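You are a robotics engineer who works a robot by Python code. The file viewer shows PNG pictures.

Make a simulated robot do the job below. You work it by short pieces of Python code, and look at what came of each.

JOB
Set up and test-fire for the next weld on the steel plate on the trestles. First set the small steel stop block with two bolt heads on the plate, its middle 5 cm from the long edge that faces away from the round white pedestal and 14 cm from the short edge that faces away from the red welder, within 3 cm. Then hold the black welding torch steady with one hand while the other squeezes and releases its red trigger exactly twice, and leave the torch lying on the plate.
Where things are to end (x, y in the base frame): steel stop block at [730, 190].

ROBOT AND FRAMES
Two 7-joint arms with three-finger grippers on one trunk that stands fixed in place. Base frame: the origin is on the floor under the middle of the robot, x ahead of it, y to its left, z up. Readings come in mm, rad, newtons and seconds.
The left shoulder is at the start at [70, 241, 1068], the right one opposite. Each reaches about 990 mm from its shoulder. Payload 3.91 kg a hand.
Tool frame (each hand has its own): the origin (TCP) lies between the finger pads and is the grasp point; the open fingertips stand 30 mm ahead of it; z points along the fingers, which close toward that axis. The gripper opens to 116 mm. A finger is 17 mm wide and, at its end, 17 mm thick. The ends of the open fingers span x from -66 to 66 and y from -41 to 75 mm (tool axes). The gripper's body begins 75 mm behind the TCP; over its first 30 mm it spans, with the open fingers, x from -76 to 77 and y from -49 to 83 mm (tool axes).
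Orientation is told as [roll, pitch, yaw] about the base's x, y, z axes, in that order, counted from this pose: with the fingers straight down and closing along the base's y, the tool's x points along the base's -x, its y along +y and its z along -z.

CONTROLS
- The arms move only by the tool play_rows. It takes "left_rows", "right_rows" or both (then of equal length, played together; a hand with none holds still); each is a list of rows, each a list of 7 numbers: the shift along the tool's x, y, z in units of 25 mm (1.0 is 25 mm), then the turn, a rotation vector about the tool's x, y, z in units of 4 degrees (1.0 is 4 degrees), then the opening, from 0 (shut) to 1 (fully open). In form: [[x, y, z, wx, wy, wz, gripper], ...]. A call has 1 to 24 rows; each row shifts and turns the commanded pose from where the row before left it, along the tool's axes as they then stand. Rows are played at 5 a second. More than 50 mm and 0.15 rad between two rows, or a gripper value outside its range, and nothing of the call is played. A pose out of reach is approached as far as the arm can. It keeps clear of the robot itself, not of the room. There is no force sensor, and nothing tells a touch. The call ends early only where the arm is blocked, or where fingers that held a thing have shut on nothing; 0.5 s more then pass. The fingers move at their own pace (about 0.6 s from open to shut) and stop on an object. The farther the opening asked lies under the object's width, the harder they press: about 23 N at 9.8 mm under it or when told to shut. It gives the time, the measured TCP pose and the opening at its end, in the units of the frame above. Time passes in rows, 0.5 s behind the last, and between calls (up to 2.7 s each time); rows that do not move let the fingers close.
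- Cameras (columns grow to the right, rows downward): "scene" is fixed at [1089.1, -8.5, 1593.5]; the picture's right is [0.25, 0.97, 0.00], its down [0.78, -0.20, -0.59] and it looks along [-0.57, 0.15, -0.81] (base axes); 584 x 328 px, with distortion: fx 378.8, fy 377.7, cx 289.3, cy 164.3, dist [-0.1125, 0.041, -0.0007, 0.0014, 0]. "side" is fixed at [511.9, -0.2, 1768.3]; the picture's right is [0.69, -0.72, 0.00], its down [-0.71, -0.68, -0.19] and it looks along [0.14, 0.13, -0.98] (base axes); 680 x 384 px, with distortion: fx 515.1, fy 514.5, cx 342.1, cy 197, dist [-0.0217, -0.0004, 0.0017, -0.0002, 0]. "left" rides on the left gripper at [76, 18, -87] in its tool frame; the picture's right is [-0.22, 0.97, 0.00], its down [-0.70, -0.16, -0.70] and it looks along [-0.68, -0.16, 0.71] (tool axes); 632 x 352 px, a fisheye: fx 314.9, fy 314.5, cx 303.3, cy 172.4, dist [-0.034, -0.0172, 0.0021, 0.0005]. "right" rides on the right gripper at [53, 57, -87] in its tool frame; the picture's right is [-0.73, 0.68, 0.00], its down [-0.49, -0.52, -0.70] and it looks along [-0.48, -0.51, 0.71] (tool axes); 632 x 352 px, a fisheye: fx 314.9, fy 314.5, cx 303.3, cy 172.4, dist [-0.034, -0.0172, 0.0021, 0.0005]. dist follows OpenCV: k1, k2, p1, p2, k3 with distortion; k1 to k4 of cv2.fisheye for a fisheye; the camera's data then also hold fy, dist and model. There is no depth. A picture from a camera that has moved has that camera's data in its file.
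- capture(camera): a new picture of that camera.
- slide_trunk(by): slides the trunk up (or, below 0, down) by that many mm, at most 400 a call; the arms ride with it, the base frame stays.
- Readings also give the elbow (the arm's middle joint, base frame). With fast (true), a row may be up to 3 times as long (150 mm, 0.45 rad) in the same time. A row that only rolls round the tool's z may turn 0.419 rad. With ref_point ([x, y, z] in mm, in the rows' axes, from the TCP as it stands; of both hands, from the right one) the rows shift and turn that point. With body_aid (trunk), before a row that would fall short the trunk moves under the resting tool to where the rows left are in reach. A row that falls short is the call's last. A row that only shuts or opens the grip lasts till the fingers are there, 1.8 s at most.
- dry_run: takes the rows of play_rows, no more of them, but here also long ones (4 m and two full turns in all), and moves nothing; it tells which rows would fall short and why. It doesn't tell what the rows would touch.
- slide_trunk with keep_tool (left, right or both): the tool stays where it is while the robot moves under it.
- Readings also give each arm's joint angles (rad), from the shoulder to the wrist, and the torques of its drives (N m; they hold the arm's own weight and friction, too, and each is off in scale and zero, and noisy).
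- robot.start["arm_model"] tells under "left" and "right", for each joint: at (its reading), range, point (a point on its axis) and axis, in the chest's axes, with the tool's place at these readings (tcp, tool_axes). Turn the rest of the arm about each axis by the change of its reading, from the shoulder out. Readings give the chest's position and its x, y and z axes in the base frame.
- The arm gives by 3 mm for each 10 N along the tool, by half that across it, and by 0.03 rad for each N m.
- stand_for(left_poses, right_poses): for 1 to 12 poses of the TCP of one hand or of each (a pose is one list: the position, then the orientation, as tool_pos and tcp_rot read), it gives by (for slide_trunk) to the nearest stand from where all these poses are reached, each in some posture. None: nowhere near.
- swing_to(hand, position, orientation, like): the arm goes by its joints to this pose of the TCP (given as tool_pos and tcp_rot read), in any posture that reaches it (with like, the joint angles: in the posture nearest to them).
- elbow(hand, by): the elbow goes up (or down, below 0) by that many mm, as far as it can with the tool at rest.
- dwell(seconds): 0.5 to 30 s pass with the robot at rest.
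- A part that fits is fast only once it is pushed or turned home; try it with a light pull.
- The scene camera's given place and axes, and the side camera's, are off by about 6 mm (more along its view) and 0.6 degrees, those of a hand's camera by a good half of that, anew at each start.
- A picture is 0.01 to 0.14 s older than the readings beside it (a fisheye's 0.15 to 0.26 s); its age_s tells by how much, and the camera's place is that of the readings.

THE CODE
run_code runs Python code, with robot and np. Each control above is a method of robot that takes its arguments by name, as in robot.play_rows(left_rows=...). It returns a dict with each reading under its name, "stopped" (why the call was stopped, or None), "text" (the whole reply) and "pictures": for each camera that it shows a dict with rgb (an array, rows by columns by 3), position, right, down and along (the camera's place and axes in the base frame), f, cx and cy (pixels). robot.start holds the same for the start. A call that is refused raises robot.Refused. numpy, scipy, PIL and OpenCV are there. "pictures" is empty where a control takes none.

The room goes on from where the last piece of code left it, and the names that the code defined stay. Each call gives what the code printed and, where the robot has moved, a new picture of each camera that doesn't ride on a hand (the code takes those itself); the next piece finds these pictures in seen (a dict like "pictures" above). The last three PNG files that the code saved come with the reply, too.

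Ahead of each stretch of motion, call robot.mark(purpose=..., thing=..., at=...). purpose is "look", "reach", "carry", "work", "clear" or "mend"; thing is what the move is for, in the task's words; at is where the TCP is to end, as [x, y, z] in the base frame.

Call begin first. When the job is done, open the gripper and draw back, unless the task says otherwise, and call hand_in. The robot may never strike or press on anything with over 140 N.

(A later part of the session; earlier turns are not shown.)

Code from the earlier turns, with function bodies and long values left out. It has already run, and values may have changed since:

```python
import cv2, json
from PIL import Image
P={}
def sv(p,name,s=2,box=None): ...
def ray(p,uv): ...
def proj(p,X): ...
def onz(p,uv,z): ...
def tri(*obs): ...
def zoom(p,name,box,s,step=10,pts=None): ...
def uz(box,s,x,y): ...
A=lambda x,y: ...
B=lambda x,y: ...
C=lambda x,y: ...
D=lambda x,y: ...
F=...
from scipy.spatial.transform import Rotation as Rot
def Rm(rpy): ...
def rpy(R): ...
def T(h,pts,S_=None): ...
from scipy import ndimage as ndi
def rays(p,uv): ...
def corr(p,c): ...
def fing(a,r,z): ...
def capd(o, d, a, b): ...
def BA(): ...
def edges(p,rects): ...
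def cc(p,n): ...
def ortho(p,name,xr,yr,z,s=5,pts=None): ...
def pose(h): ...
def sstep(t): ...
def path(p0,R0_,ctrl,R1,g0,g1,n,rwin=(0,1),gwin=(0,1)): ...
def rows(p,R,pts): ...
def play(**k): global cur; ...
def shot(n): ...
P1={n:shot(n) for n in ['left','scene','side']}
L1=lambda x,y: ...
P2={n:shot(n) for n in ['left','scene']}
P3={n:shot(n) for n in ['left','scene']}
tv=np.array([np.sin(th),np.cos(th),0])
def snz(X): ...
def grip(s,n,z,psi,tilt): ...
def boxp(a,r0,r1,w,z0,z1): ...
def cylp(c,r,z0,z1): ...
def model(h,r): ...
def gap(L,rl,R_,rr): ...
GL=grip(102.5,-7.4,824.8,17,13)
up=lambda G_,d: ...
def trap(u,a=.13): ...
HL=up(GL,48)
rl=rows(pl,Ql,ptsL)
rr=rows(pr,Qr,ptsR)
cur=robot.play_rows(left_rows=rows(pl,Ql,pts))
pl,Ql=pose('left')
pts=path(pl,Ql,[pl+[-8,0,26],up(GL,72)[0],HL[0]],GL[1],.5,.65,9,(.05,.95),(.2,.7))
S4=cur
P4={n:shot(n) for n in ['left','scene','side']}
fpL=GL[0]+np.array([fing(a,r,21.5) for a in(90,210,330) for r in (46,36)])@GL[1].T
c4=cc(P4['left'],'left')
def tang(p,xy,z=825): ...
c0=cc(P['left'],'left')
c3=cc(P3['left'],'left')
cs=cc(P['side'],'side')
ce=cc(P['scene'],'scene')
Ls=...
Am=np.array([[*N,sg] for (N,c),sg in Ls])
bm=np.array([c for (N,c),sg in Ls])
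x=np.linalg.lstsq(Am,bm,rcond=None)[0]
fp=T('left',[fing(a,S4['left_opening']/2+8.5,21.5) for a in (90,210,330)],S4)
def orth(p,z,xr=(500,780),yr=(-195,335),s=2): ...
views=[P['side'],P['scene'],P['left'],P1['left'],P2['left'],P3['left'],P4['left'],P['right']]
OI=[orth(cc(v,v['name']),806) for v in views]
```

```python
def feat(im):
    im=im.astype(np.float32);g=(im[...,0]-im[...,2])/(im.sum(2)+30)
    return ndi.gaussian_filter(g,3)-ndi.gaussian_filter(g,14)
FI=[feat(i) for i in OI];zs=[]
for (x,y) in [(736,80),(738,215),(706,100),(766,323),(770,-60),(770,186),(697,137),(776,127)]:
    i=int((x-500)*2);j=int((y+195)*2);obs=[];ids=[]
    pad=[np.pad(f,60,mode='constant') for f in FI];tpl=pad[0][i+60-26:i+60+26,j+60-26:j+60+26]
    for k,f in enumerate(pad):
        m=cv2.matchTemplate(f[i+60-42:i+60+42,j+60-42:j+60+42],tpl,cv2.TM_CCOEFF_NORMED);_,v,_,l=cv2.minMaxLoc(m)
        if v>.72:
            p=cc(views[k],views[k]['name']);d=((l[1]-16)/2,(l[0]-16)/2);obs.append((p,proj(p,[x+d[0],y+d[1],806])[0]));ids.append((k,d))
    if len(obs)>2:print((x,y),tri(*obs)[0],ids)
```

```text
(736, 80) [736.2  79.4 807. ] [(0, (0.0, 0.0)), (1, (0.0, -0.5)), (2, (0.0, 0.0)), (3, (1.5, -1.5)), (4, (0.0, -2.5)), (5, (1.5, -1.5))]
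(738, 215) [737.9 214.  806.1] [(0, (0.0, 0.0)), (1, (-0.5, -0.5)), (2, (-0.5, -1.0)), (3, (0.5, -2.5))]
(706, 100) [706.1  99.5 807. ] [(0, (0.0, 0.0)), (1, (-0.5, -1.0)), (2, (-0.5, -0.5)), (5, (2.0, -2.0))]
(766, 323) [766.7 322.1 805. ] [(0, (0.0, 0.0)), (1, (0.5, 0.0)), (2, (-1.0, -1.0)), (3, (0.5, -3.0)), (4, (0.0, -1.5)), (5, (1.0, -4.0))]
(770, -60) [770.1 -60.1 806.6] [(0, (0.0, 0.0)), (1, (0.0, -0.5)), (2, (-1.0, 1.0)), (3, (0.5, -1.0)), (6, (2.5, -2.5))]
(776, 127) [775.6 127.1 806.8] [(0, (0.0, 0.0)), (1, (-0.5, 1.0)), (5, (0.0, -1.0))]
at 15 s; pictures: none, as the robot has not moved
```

```python
GL=grip(101.5,-6.2,826.8,17,12.5);GR=grip(25.5,7.5,826,-159.7,-11);HR=up(GR,52)
pl,Ql=pose('left');pr,Qr=pose('right')
ptsL=path(pl,Ql,[up(GL,25)[0],GL[0]],GL[1],.65,.63,9,(0,.5),(0,.3))
ptsL=[(p,R,.65) for p,R,g in ptsL]+[(*GL,g) for g in (.65,.59,.54,.5,.46,.42,.37,.32)]
ptsL+=[ptsL[-1]]*(24-len(ptsL))
ptsR=path(pr,Qr,[up(GR,190)[0],HR[0]],GR[1],1,.735,24,gwin=(.4,.8))
rv=Rot.from_matrix(GR[1]@Qr.T).as_rotvec()
ptsR=[(p,Rot.from_rotvec(rv*trap((i+1)/24)).as_matrix()@Qr,g) for i,(p,_,g) in enumerate(ptsR)]
gs=[gap(a[:2],46,b[:2],b[2]*58+8.5)[0] for a,b in zip(ptsL,ptsR)];print(gs[10:])
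assert min(g[1] for g in gs)>20
rl=rows(pl,Ql,ptsL);rr=rows(pr,Qr,ptsR)
d=robot.dry_run(left_rows=rl,right_rows=rr)['text'];print(d);assert 'every row' in d
robot.mark(purpose='reach',thing='black welding torch',at=[float(v) for v in GL[0].round()])
play(left_rows=rl,right_rows=rr)
S5=cur;print(GL[0],HR[0])
P5={n:shot(n) for n in ['left','right','scene','side']}
zoom(P5['left'],'a.png',(0,0,632,352),2.5,40)
zoom(P5['right'],'b.png',(0,0,632,352),2.5,40)
fpR=GR[0]+np.array([fing(a,r,21.5) for a in(90,210,330) for r in (51,40)])@GR[1].T
ortho(cc(P5['right'],'right'),'d.png',(580,760),(0,240),826,5,fpR)
```

```text
[('wrist/body', 73.8), ('wrist/body', 66.8), ('rail/fing', 58.1), ('rail/fing', 38.8), ('rail/fing', 25.5), ('rail/fing', 23.5), ('rail/fing', 24.9), ('body/fing', 21.8), ('body/fing', 18.1), ('body/fing', 17.9), ('body/fing', 22.1), ('body/fing', 25.9), ('body/fing', 28.6), ('body/fing', 29.5)]
Traceback (most recent call last):
  File "code20", line 11, in <module>
    assert min(g[1] for g in gs)>20
           ^^^^^^^^^^^^^^^^^^^^^^^^
AssertionError
at 15 s; pictures: none, as the robot has not moved
```

```python
ptsR=path(pr,Qr,[up(GR,170)[0]-45*tv,HR[0]],GR[1],1,.735,24,gwin=(.25,.6))
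ptsR=[(p,Rot.from_rotvec(rv*trap((i+1)/24)).as_matrix()@Qr,g) for i,(p,_,g) in enumerate(ptsR)]
gs=[gap(a[:2],46,b[:2],b[2]*58+8.5)[0] for a,b in zip(ptsL,ptsR)];print(gs[10:])
assert min(g[1] for g in gs)>20
rl=rows(pl,Ql,ptsL);rr=rows(pr,Qr,ptsR)
d=robot.dry_run(left_rows=rl,right_rows=rr)['text'];print(d);assert 'every row' in d
robot.mark(purpose='reach',thing='black welding torch',at=[float(v) for v in GL[0].round()])
play(left_rows=rl,right_rows=rr)
S5=cur;print(GL[0],HR[0])
P5={n:shot(n) for n in ['left','right','scene','side']}
zoom(P5['left'],'a.png',(0,0,632,352),2.5,40)
zoom(P5['right'],'b.png',(0,0,632,352),2.5,40)
fpR=GR[0]+np.array([fing(a,r,21.5) for a in(90,210,330) for r in (51,40)])@GR[1].T
ortho(cc(P5['right'],'right'),'d.png',(580,760),(0,240),826,5,fpR)
```

```text
[('wrist/body', 83.3), ('wrist/body', 78.3), ('rail/fing', 70.5), ('rail/fing', 54.6), ('rail/fing', 42.1), ('rail/fing', 34.8), ('rail/fing', 33.6), ('body/fing', 32.6), ('body/fing', 25.4), ('body/fing', 23.8), ('body/fing', 25.4), ('body/fing', 27.6), ('body/fing', 29.0), ('body/fing', 29.5)]
every row is in reach
clock: 20.8
left_tool_pos: [661.9, 161.3, 847.2]
left_tcp_rot: [-0.195, 0.095, 0.293]
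left_opening: 50.9
left_joint angles: [2.36, -0.073, 0.0, 1.525, 0.627, -1.031, 0.4]
left_joint torques: [37.55, 0.82, 0.98, -11.61, 0.47, 0.16, -0.5]
left_elbow: [353.4, 214.8, 1308.4]
right_tool_pos: [656.7, 67.4, 898.8]
right_tcp_rot: [-0.166, 0.09, -2.789]
right_opening: 83.9
right_joint angles: [2.143, 0.075, 0.852, 1.335, 2.131, 1.192, 0.14]
right_joint torques: [38.26, 6.25, 10.93, -12.06, 0.09, -0.24, -0.08]
right_elbow: [394.2, -243.4, 1252.4]
left joints allow a turn about the tool's z of: [4.538, -1.745]
right joints allow a turn about the tool's z of: [3.142, -3.142]
trunk travel left (down, up): [-605.0, 235.0]
chest position: [4.8, 0.5, 1068.6]
chest axes: [[1.0, 0.0002, -0.0043], [-0.0002, 1.0, -0.0002], [0.0043, 0.0002, 1.0]]
[659.704 162.952 847.79 ] [659.76   67.288 898.15 ]
at 21 s; pictures: scene, side, a.png, b.png, d.png
```

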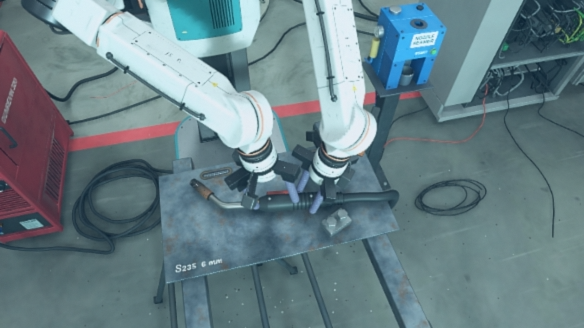

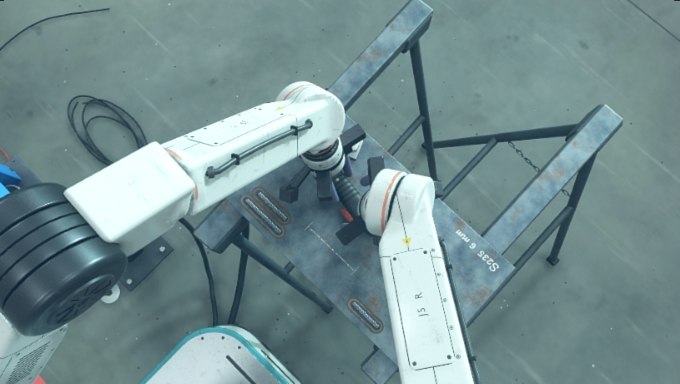

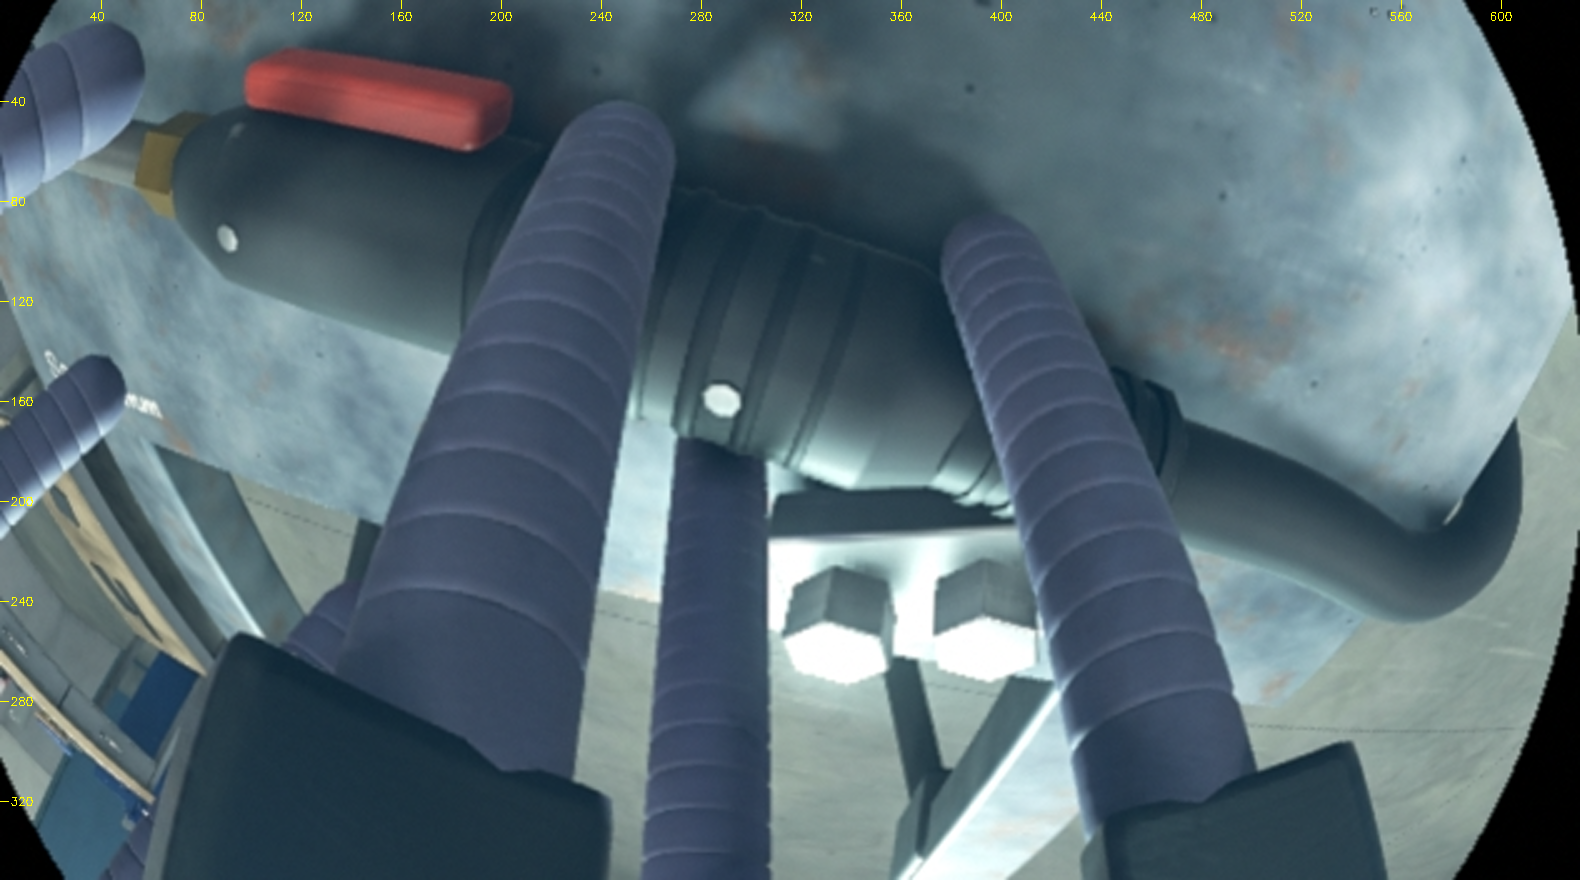

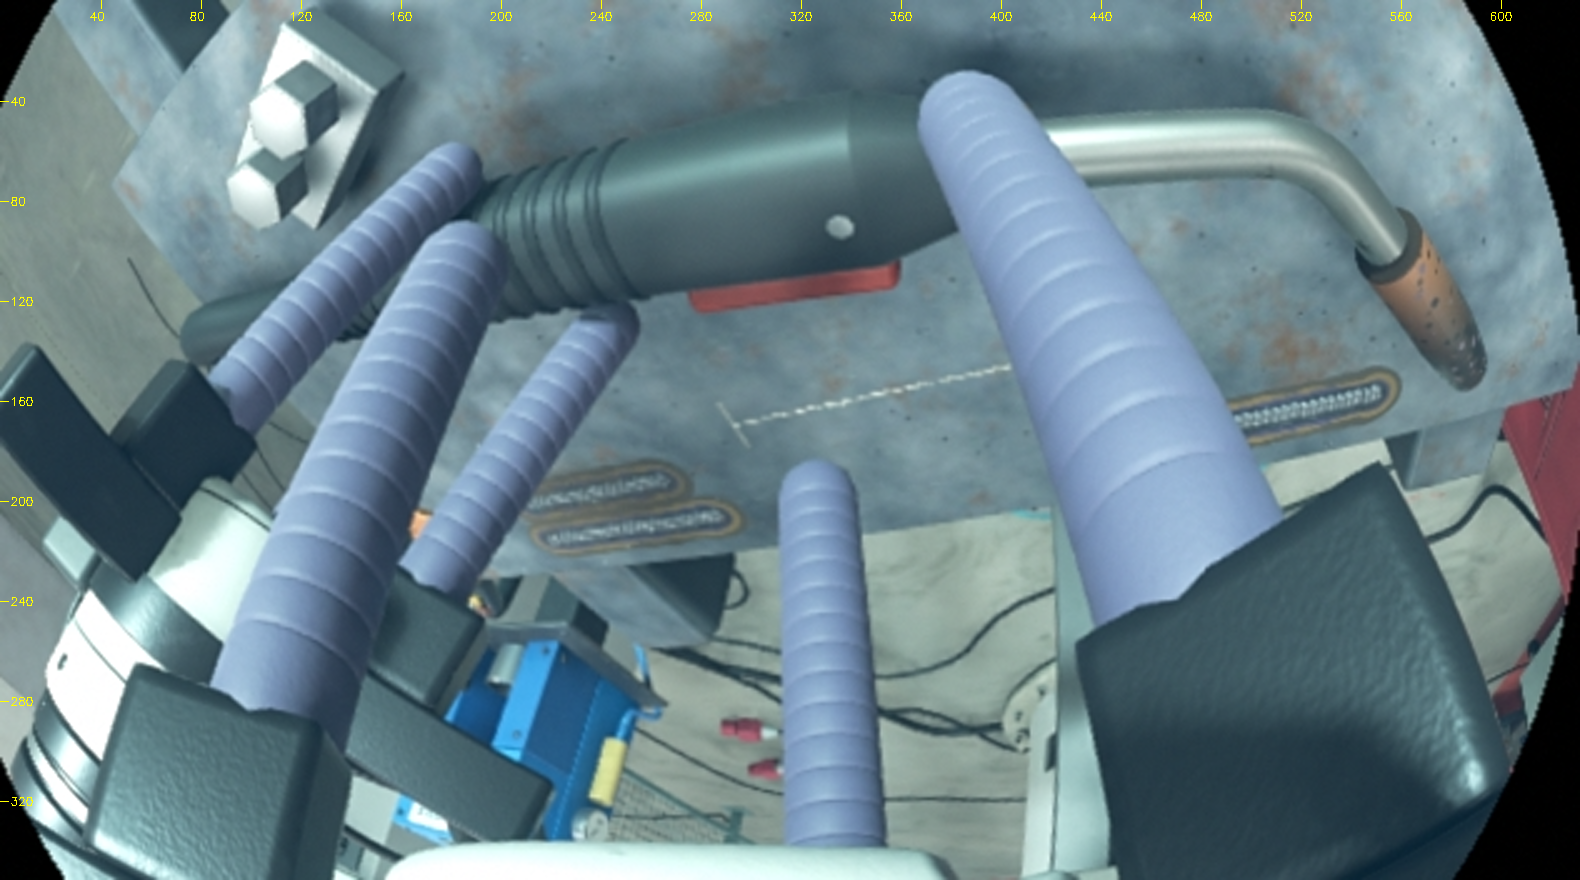

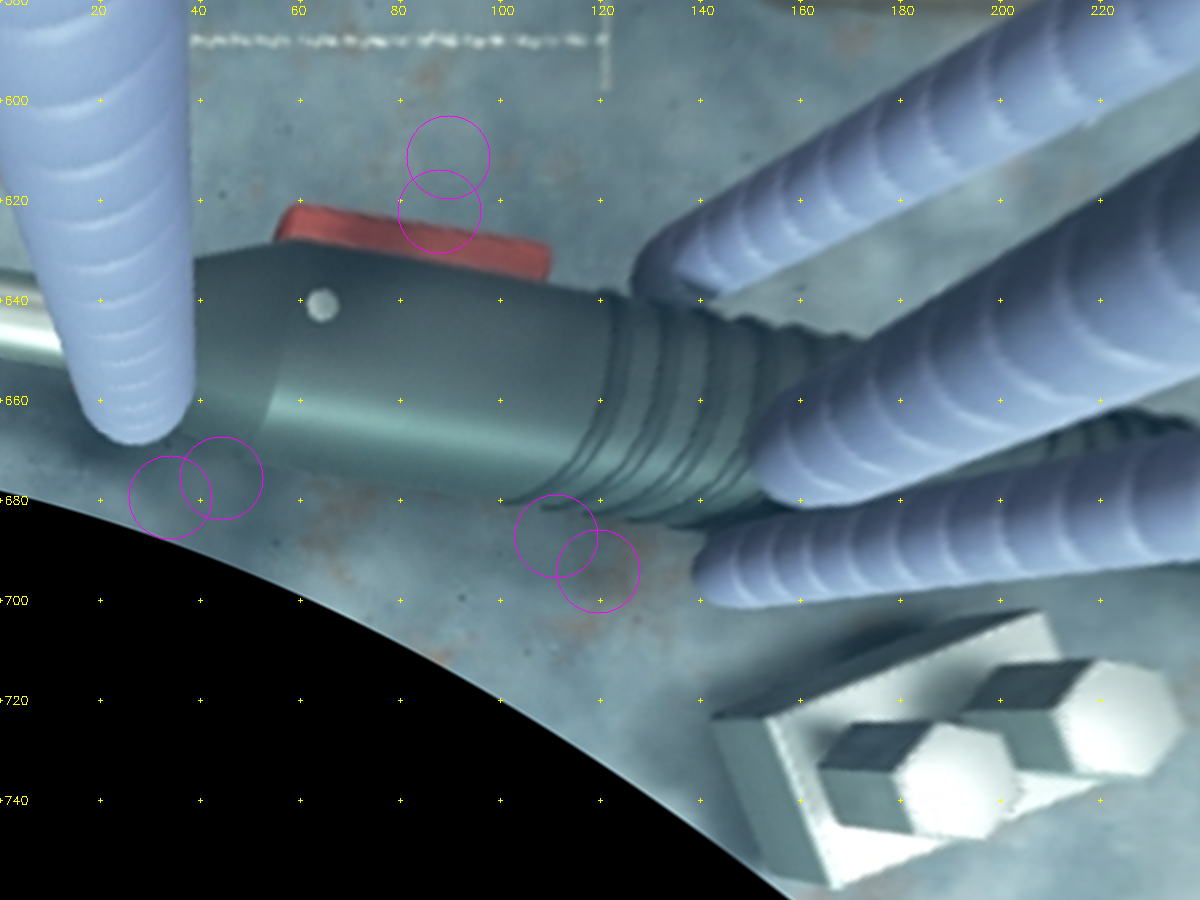

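```python
X=tri((cc(P5['left'],'left'),uz((0,0),2.5,228,238)),(cc(P5['right'],'right'),uz((0,0),2.5,840,227)));print(X,snz(X[0]))
GR=grip(26,8.3,826,-159.7,-11)
pr,Qr=pose('right');pb=(pr+HR[0])/2
robot.mark(purpose='reach',thing='red trigger',at=[float(v) for v in GR[0].round()])
play(right_rows=rows(pb,Qr,path(pb,Qr,[up(GR,30)[0],GR[0]],GR[1],.735,.735,9,(0,.5))))
S6=cur;print(GR[0])
for h in('left','right'):print(h,snz(T(h,[fing(a,cur[h+'_opening']/2+8.5,21.5) for a in(90,210,330)],cur)).round(1).tolist())
P6={n:shot(n) for n in ['left','right','scene','side']}
zoom(P6['left'],'a.png',(0,0,632,352),2.5,40)
zoom(P6['right'],'b.png',(0,0,632,352),2.5,40)
ortho(cc(P6['right'],'right'),'d.png',(580,760),(0,240),826,5)
```

```text
(array([651.6,  58.7, 843.8]), [np.float64(1.1), np.float64(1.1)]) [[  1.811   0.648 843.8  ]]
clock: 22.9
left_tool_pos: [662.0, 161.3, 847.2]
left_tcp_rot: [-0.195, 0.095, 0.293]
left_opening: 50.9
left_joint angles: [2.361, -0.073, 0.0, 1.525, 0.627, -1.031, 0.4]
left_joint torques: [37.23, 0.61, 1.44, -12.24, 0.41, 0.17, -0.48]
left_elbow: [353.4, 214.8, 1308.4]
right_tool_pos: [661.6, 80.0, 847.0]
right_tcp_rot: [-0.166, 0.091, -2.798]
right_opening: 83.9
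right_joint angles: [2.054, 0.037, 0.84, 1.302, 2.108, 1.121, 0.19]
right_joint torques: [38.83, 6.74, 9.99, -10.85, 0.11, -0.5, -0.02]
right_elbow: [408.5, -227.7, 1220.9]
right joints allow a turn about the tool's z of: [3.142, -3.142]
trunk travel left (down, up): [-605.0, 235.0]
chest position: [4.9, 0.5, 1068.6]
chest axes: [[1.0, 0.0, -0.0044], [0.0, 1.0, -0.0002], [0.0044, 0.0002, 1.0]]
[662.038  77.49  847.105]
left [[130.1, -18.4, 819.7], [97.6, 30.1, 826.7], [72.9, -23.0, 832.3]]
right [[-15.3, 31.5, 817.6], [29.8, -42.9, 826.1], [70.5, 34.0, 834.0]]
at 23 s; pictures: scene, side, a.png, b.png, d.png
```

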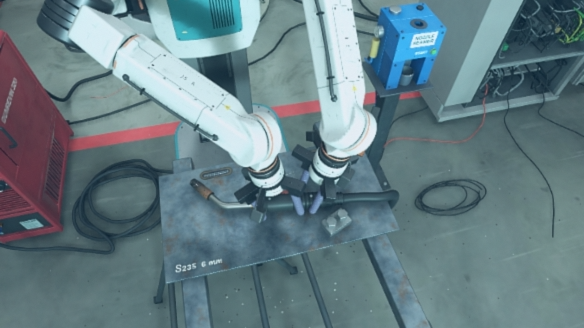

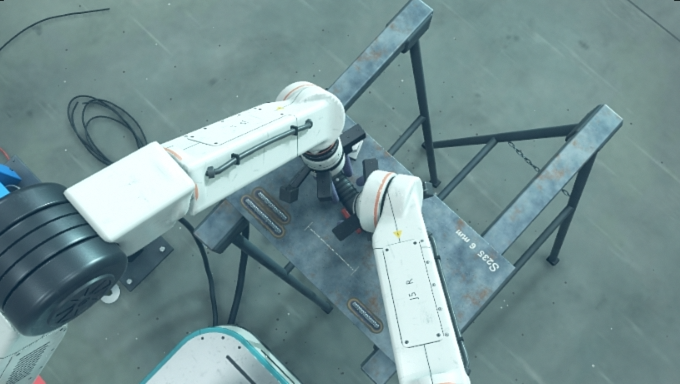

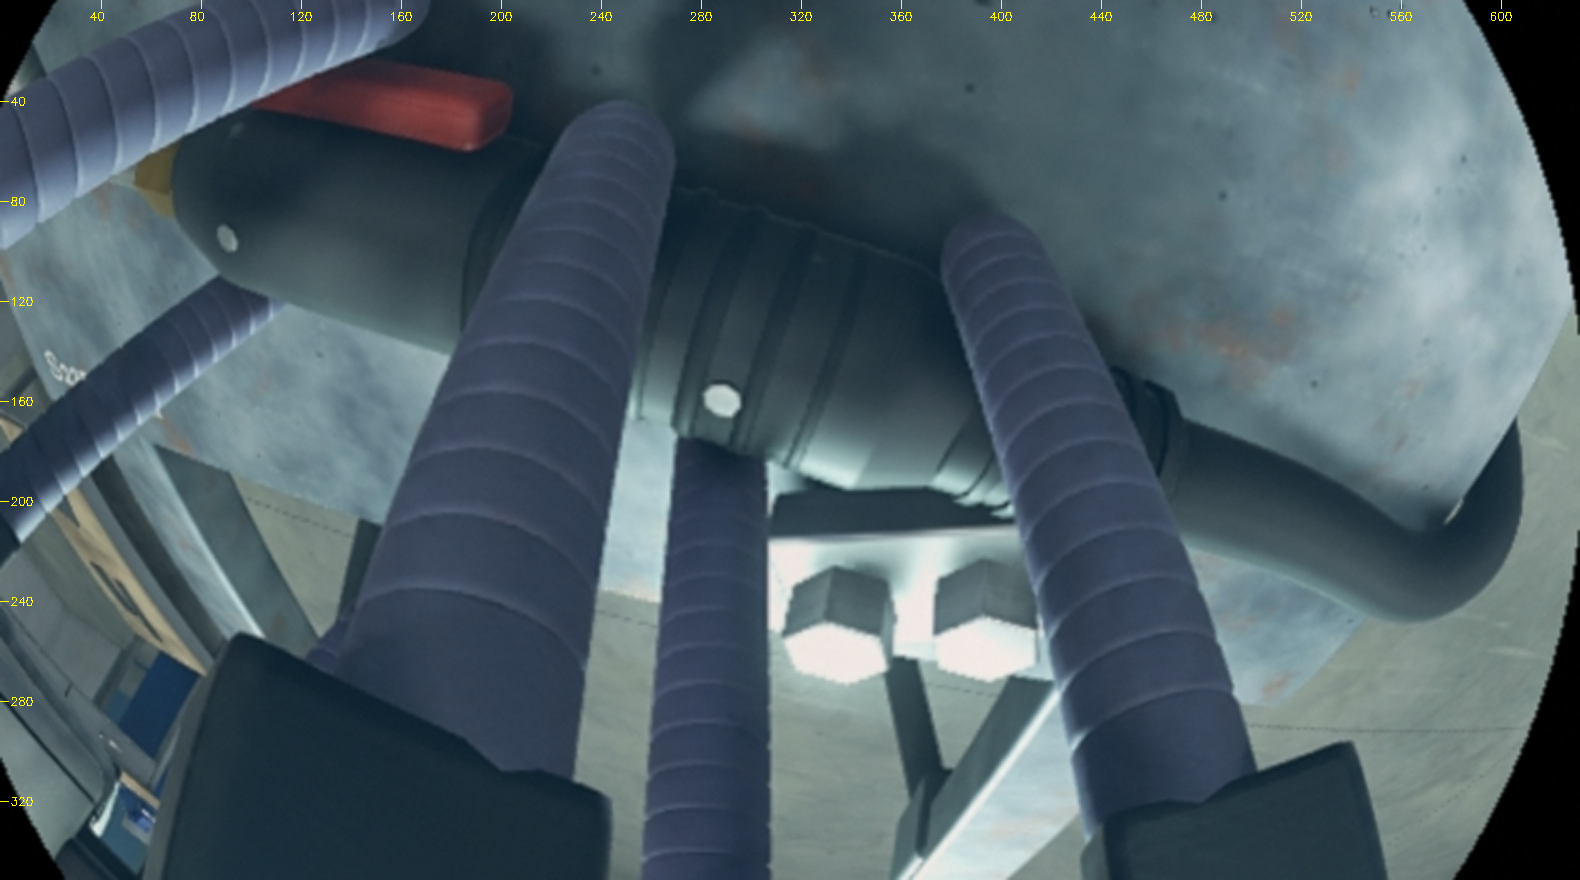

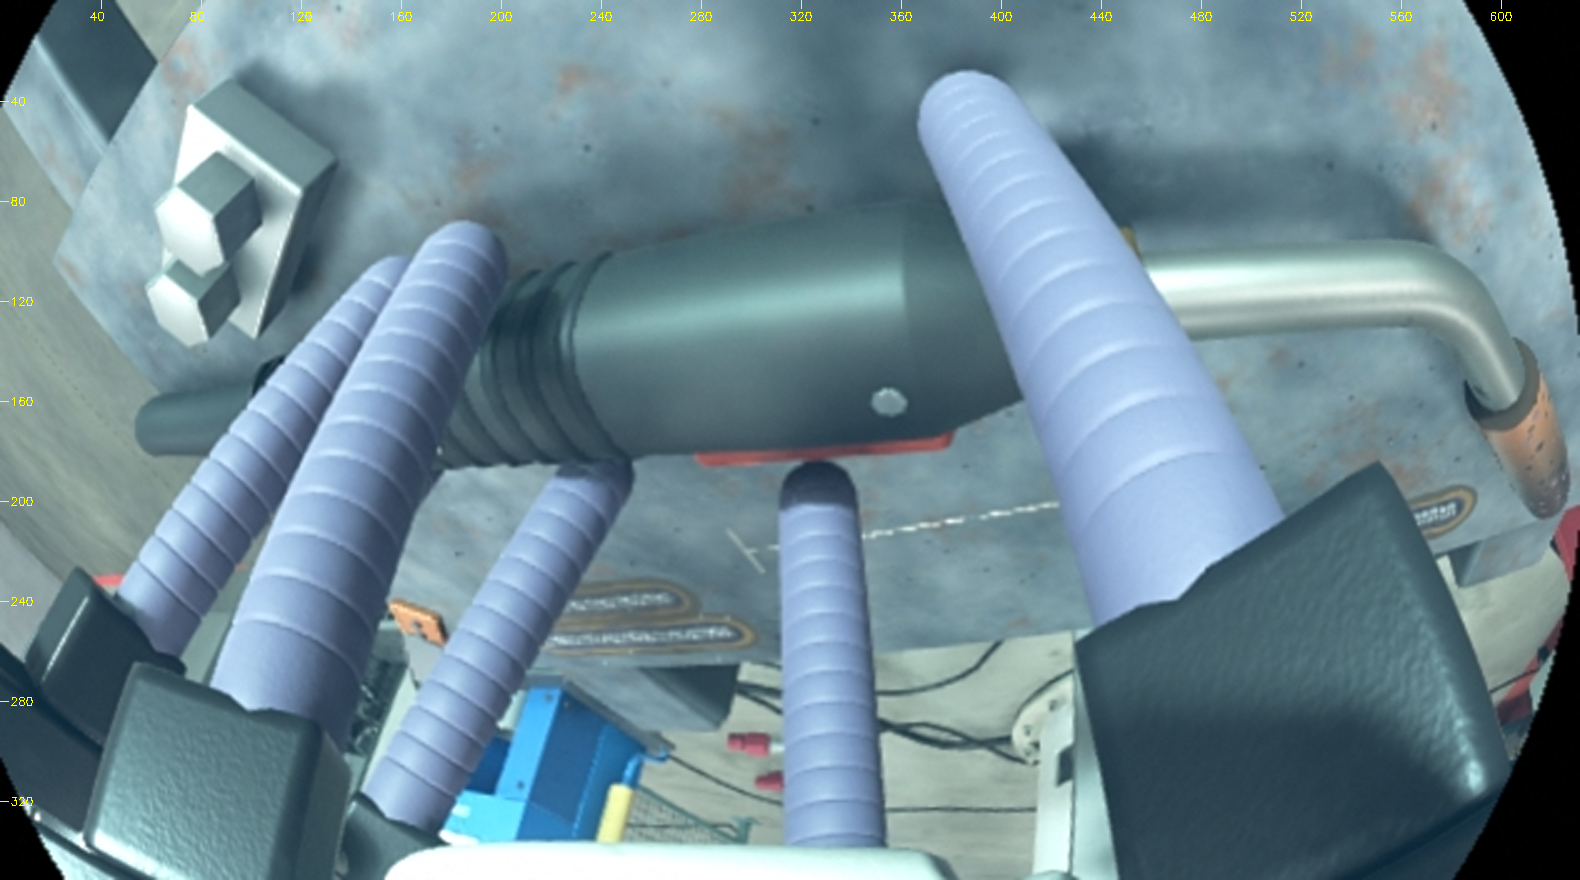

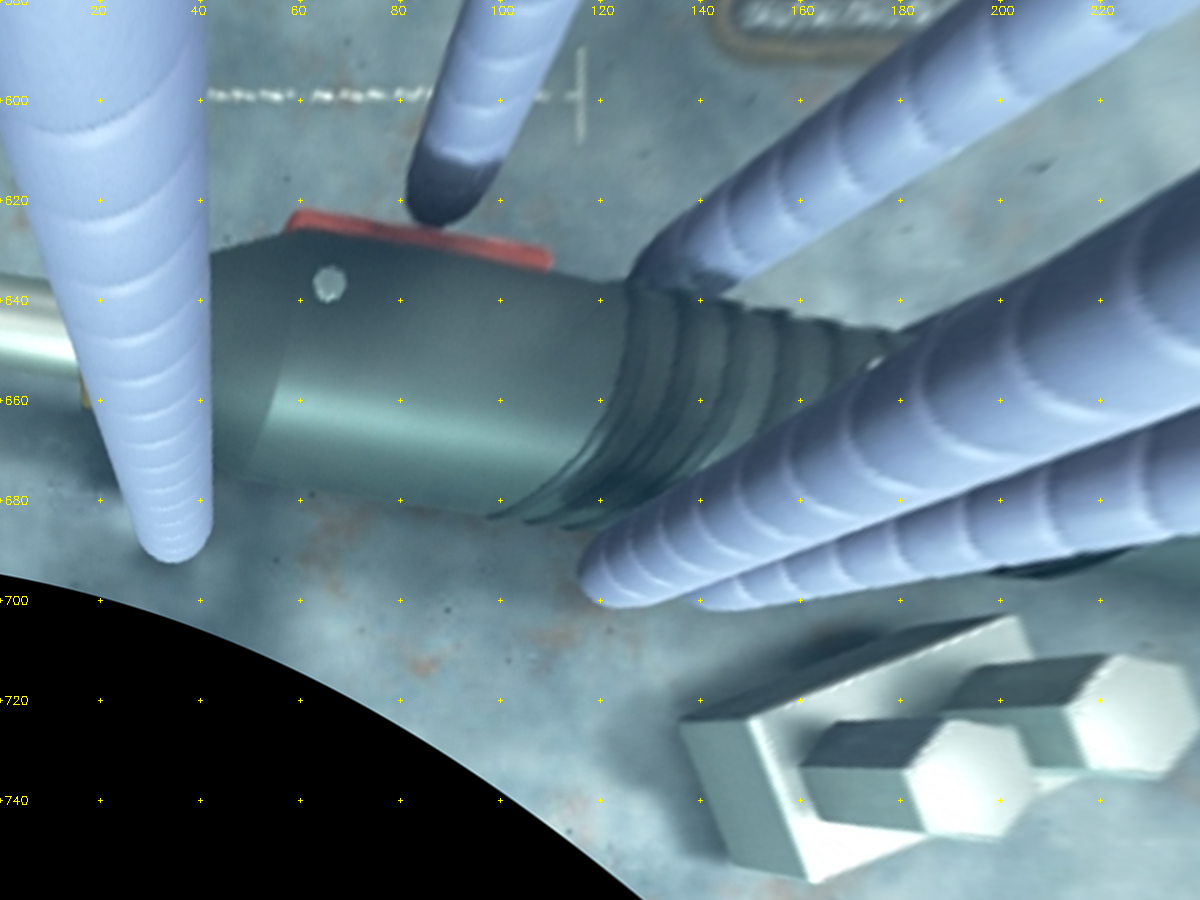

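```python
robot.mark(purpose='work',thing='red trigger',at=[662,80,847])
Z=lambda gs:[[0]*6+[g] for g in gs]
play(right_rows=Z([.65,.57,.49,.42,.36]))
S7=cur
P7={n:shot(n) for n in ['left','right','scene']}
zoom(P7['left'],'a.png',(0,0,632,352),2.5,40)
zoom(P7['right'],'b.png',(0,0,632,352),2.5,40)
```

```text
clock: 24.7
left_tool_pos: [662.1, 161.5, 847.2]
left_tcp_rot: [-0.195, 0.097, 0.293]
left_opening: 50.9
left_joint angles: [2.36, -0.073, 0.0, 1.524, 0.627, -1.033, 0.4]
left_joint torques: [37.63, 0.41, 2.06, -11.41, 0.52, -0.01, -0.6]
left_elbow: [353.6, 217.5, 1306.1]
right_tool_pos: [661.4, 78.5, 847.5]
right_tcp_rot: [-0.172, 0.09, -2.798]
right_opening: 62.1
right_joint angles: [2.053, 0.044, 0.841, 1.306, 2.11, 1.117, 0.188]
right_joint torques: [38.55, 5.27, 11.98, -11.56, 0.26, -0.86, 0.0]
right_elbow: [409.5, -233.6, 1220.1]
right joints allow a turn about the tool's z of: [3.142, -3.142]
trunk travel left (down, up): [-605.0, 235.0]
chest position: [4.9, 0.4, 1068.6]
chest axes: [[1.0, 0.0, -0.0044], [0.0, 1.0, -0.0001], [0.0044, 0.0001, 1.0]]
at 25 s; pictures: scene, side, a.png, b.png
```

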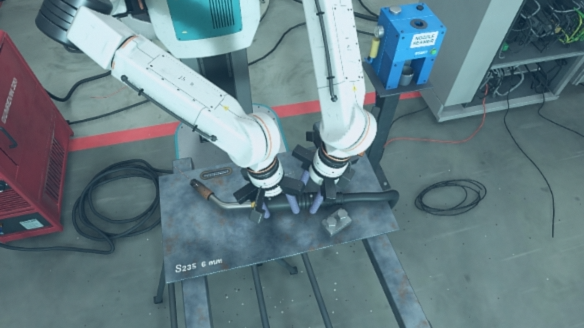

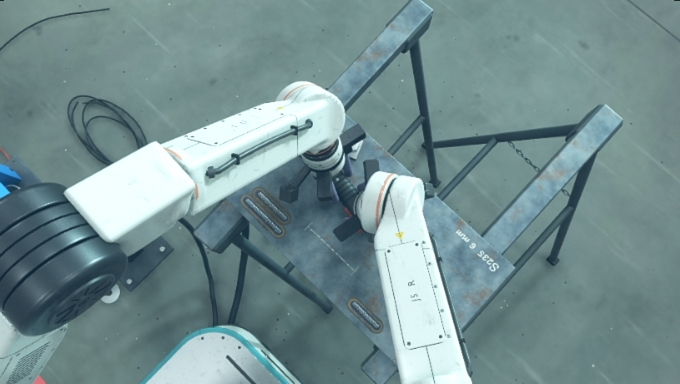

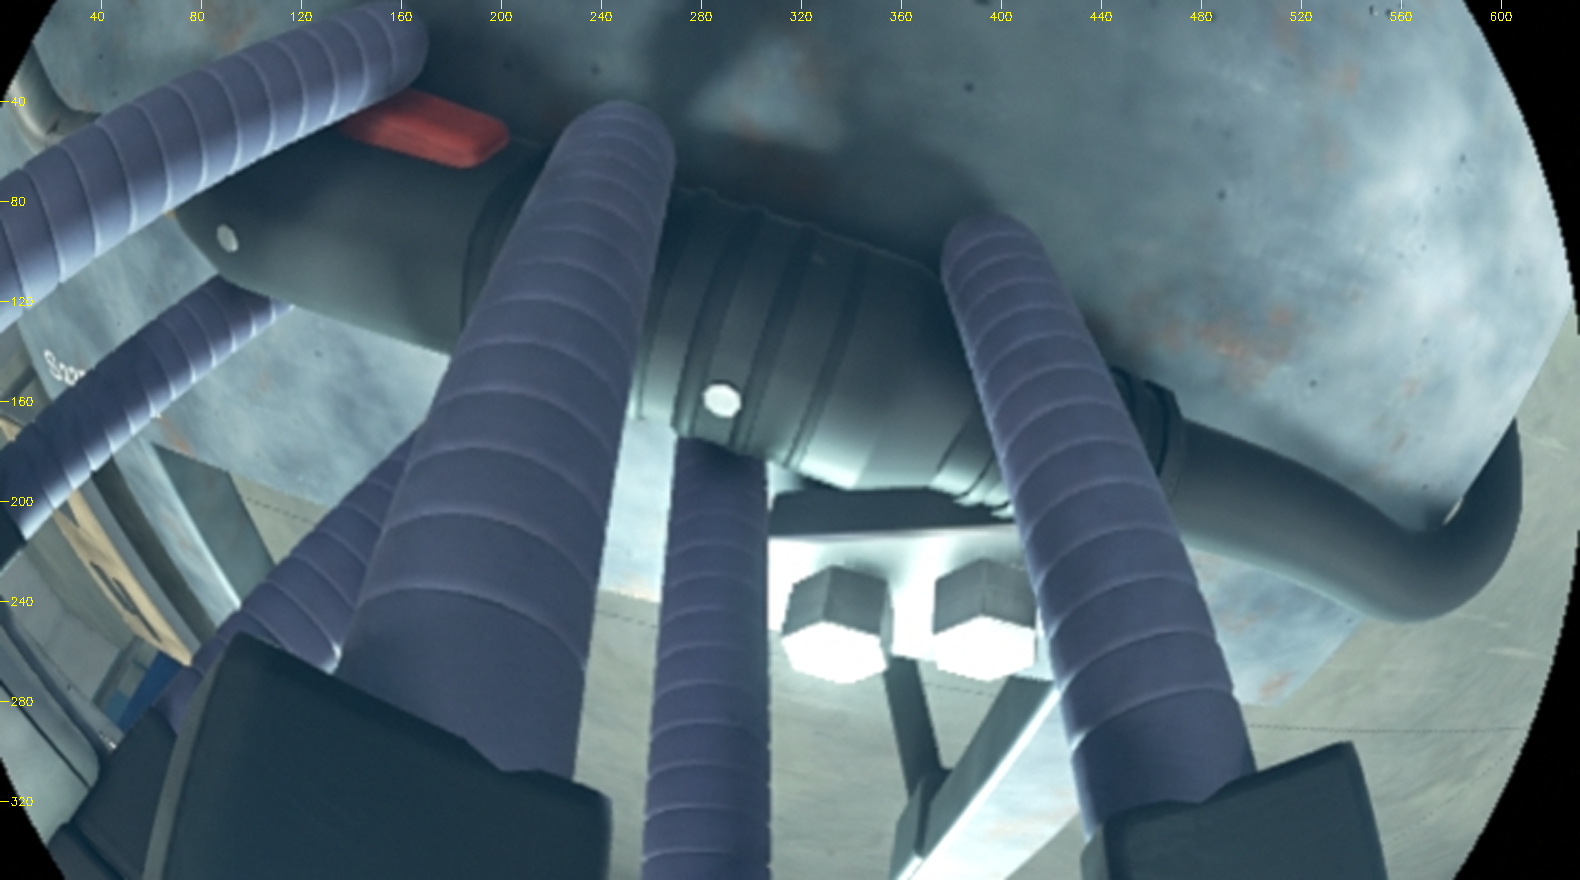

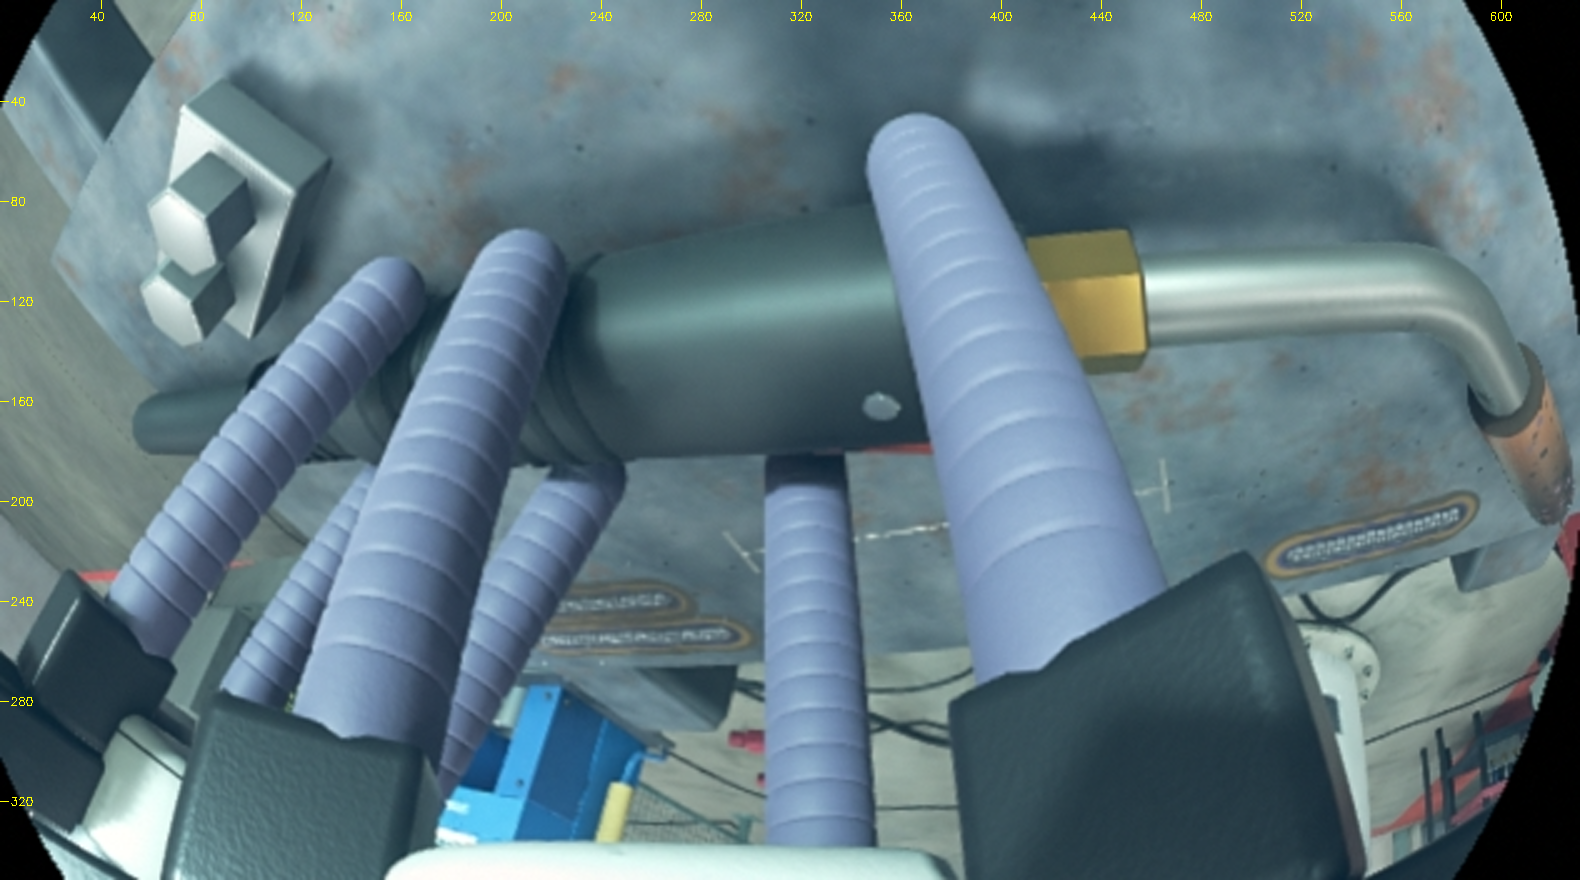

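```python
def redm(p):
    im=p['rgb'].astype(float)[:90,90:230];m=(im[...,0]>1.25*im[...,1])&(im[...,0]>50)
    sub=m[:,85:110];ys,xs=np.nonzero(sub);return int(m.sum()),round(ys.mean(),2),round(np.mean([np.nonzero(sub[:,j])[0].min() for j in range(25) if sub[:,j].any()]),2)
print('rest',redm(P6['left']),'squeezed',redm(P7['left']),redm(shot('left')))
cur=robot.play_rows(right_rows=Z([.478]));print(cur['right_opening'],cur['right_tool_pos'],cur['clock'])
P8={n:shot(n) for n in ['left','right']};print('eased',redm(P8['left']))
ims=[]
for p in (P5,P7,P8):
    ortho(cc(p['left'],'left'),'t.png',(610,670),(40,140),824,10);ims.append(np.array(Image.open('t.png')))
Image.fromarray(np.vstack(ims)).save('t.png')
```

```text
rest (2041, np.float64(43.73), np.float64(30.36)) squeezed (1153, np.float64(53.78), np.float64(43.76)) (1148, np.float64(53.81), np.float64(43.76))
62.1 [661.4, 78.6, 847.5] 27.9
eased (1156, np.float64(53.83), np.float64(43.76))
at 28 s; pictures: scene, side, t.png
```

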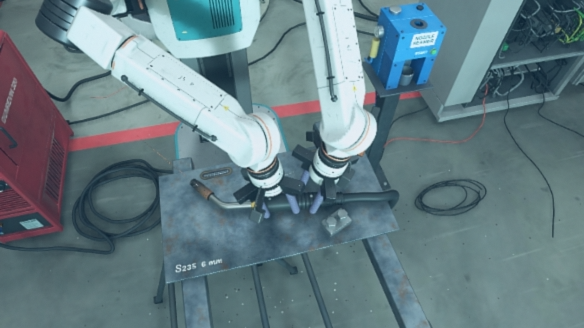

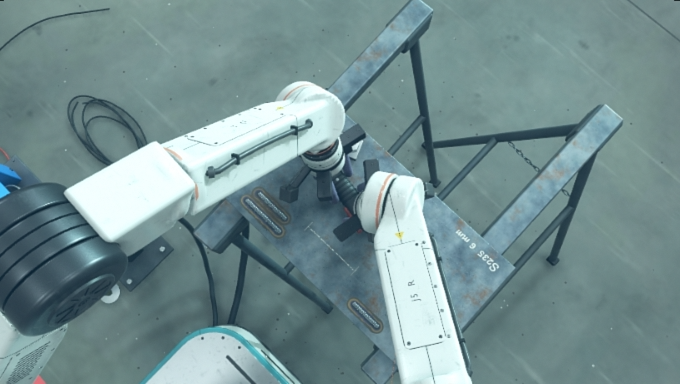

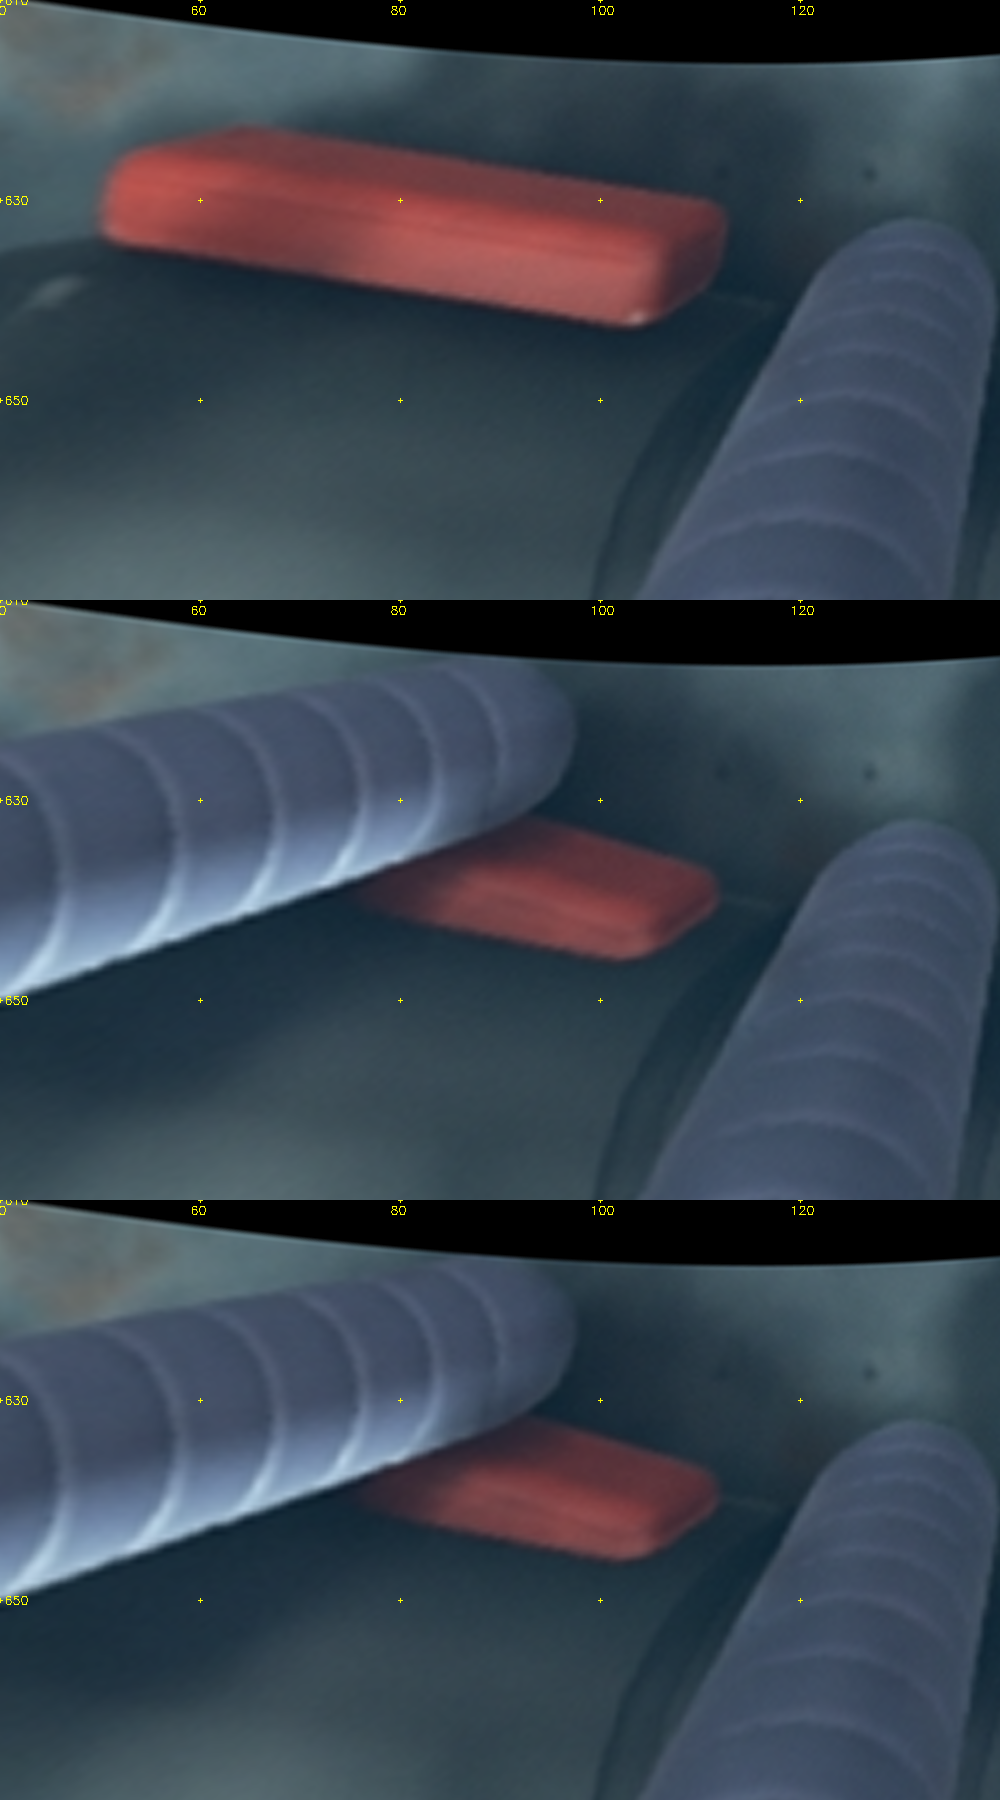

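```python
def st(): print(cur['stopped'],cur['clock'],cur['right_opening'],cur['right_tool_pos'],cur['left_opening'],cur['left_tool_pos'])
cur=robot.play_rows(right_rows=Z([.6,.71,.71]));st()
Pa=shot('left');ra=redm(Pa);print('released',ra)
assert abs(ra[2]-30.36)<1.2
cur=robot.play_rows(right_rows=Z([.62,.53,.44,.36,.36]));st()
Pb=shot('left');rb=redm(Pb);print('second squeeze',rb)
assert rb[2]>43
cur=robot.play_rows(right_rows=Z([.55,.65,.735,.735]));st()
Pc=shot('left');print('released',redm(Pc))
sv(np.hstack([p['rgb'][:140,40:280] for p in (Pa,Pb,Pc)]),'a.png',2)
Pr=shot('right');zoom(Pr,'b.png',(0,0,632,352),2,40)
```

```text
None 31.4 82.0 [662.6, 79.6, 847.8] 50.9 [662.3, 161.6, 847.2]
released (2151, np.float64(43.87), np.float64(30.44))
None 33.4 62.5 [662.2, 78.4, 846.8] 50.9 [662.3, 161.7, 847.2]
second squeeze (1150, np.float64(53.8), np.float64(43.72))
None 34.8 84.8 [661.4, 78.5, 847.4] 50.9 [662.3, 161.7, 847.2]
released (2280, np.float64(43.94), np.float64(30.44))
at 35 s; pictures: scene, side, a.png, b.png
```

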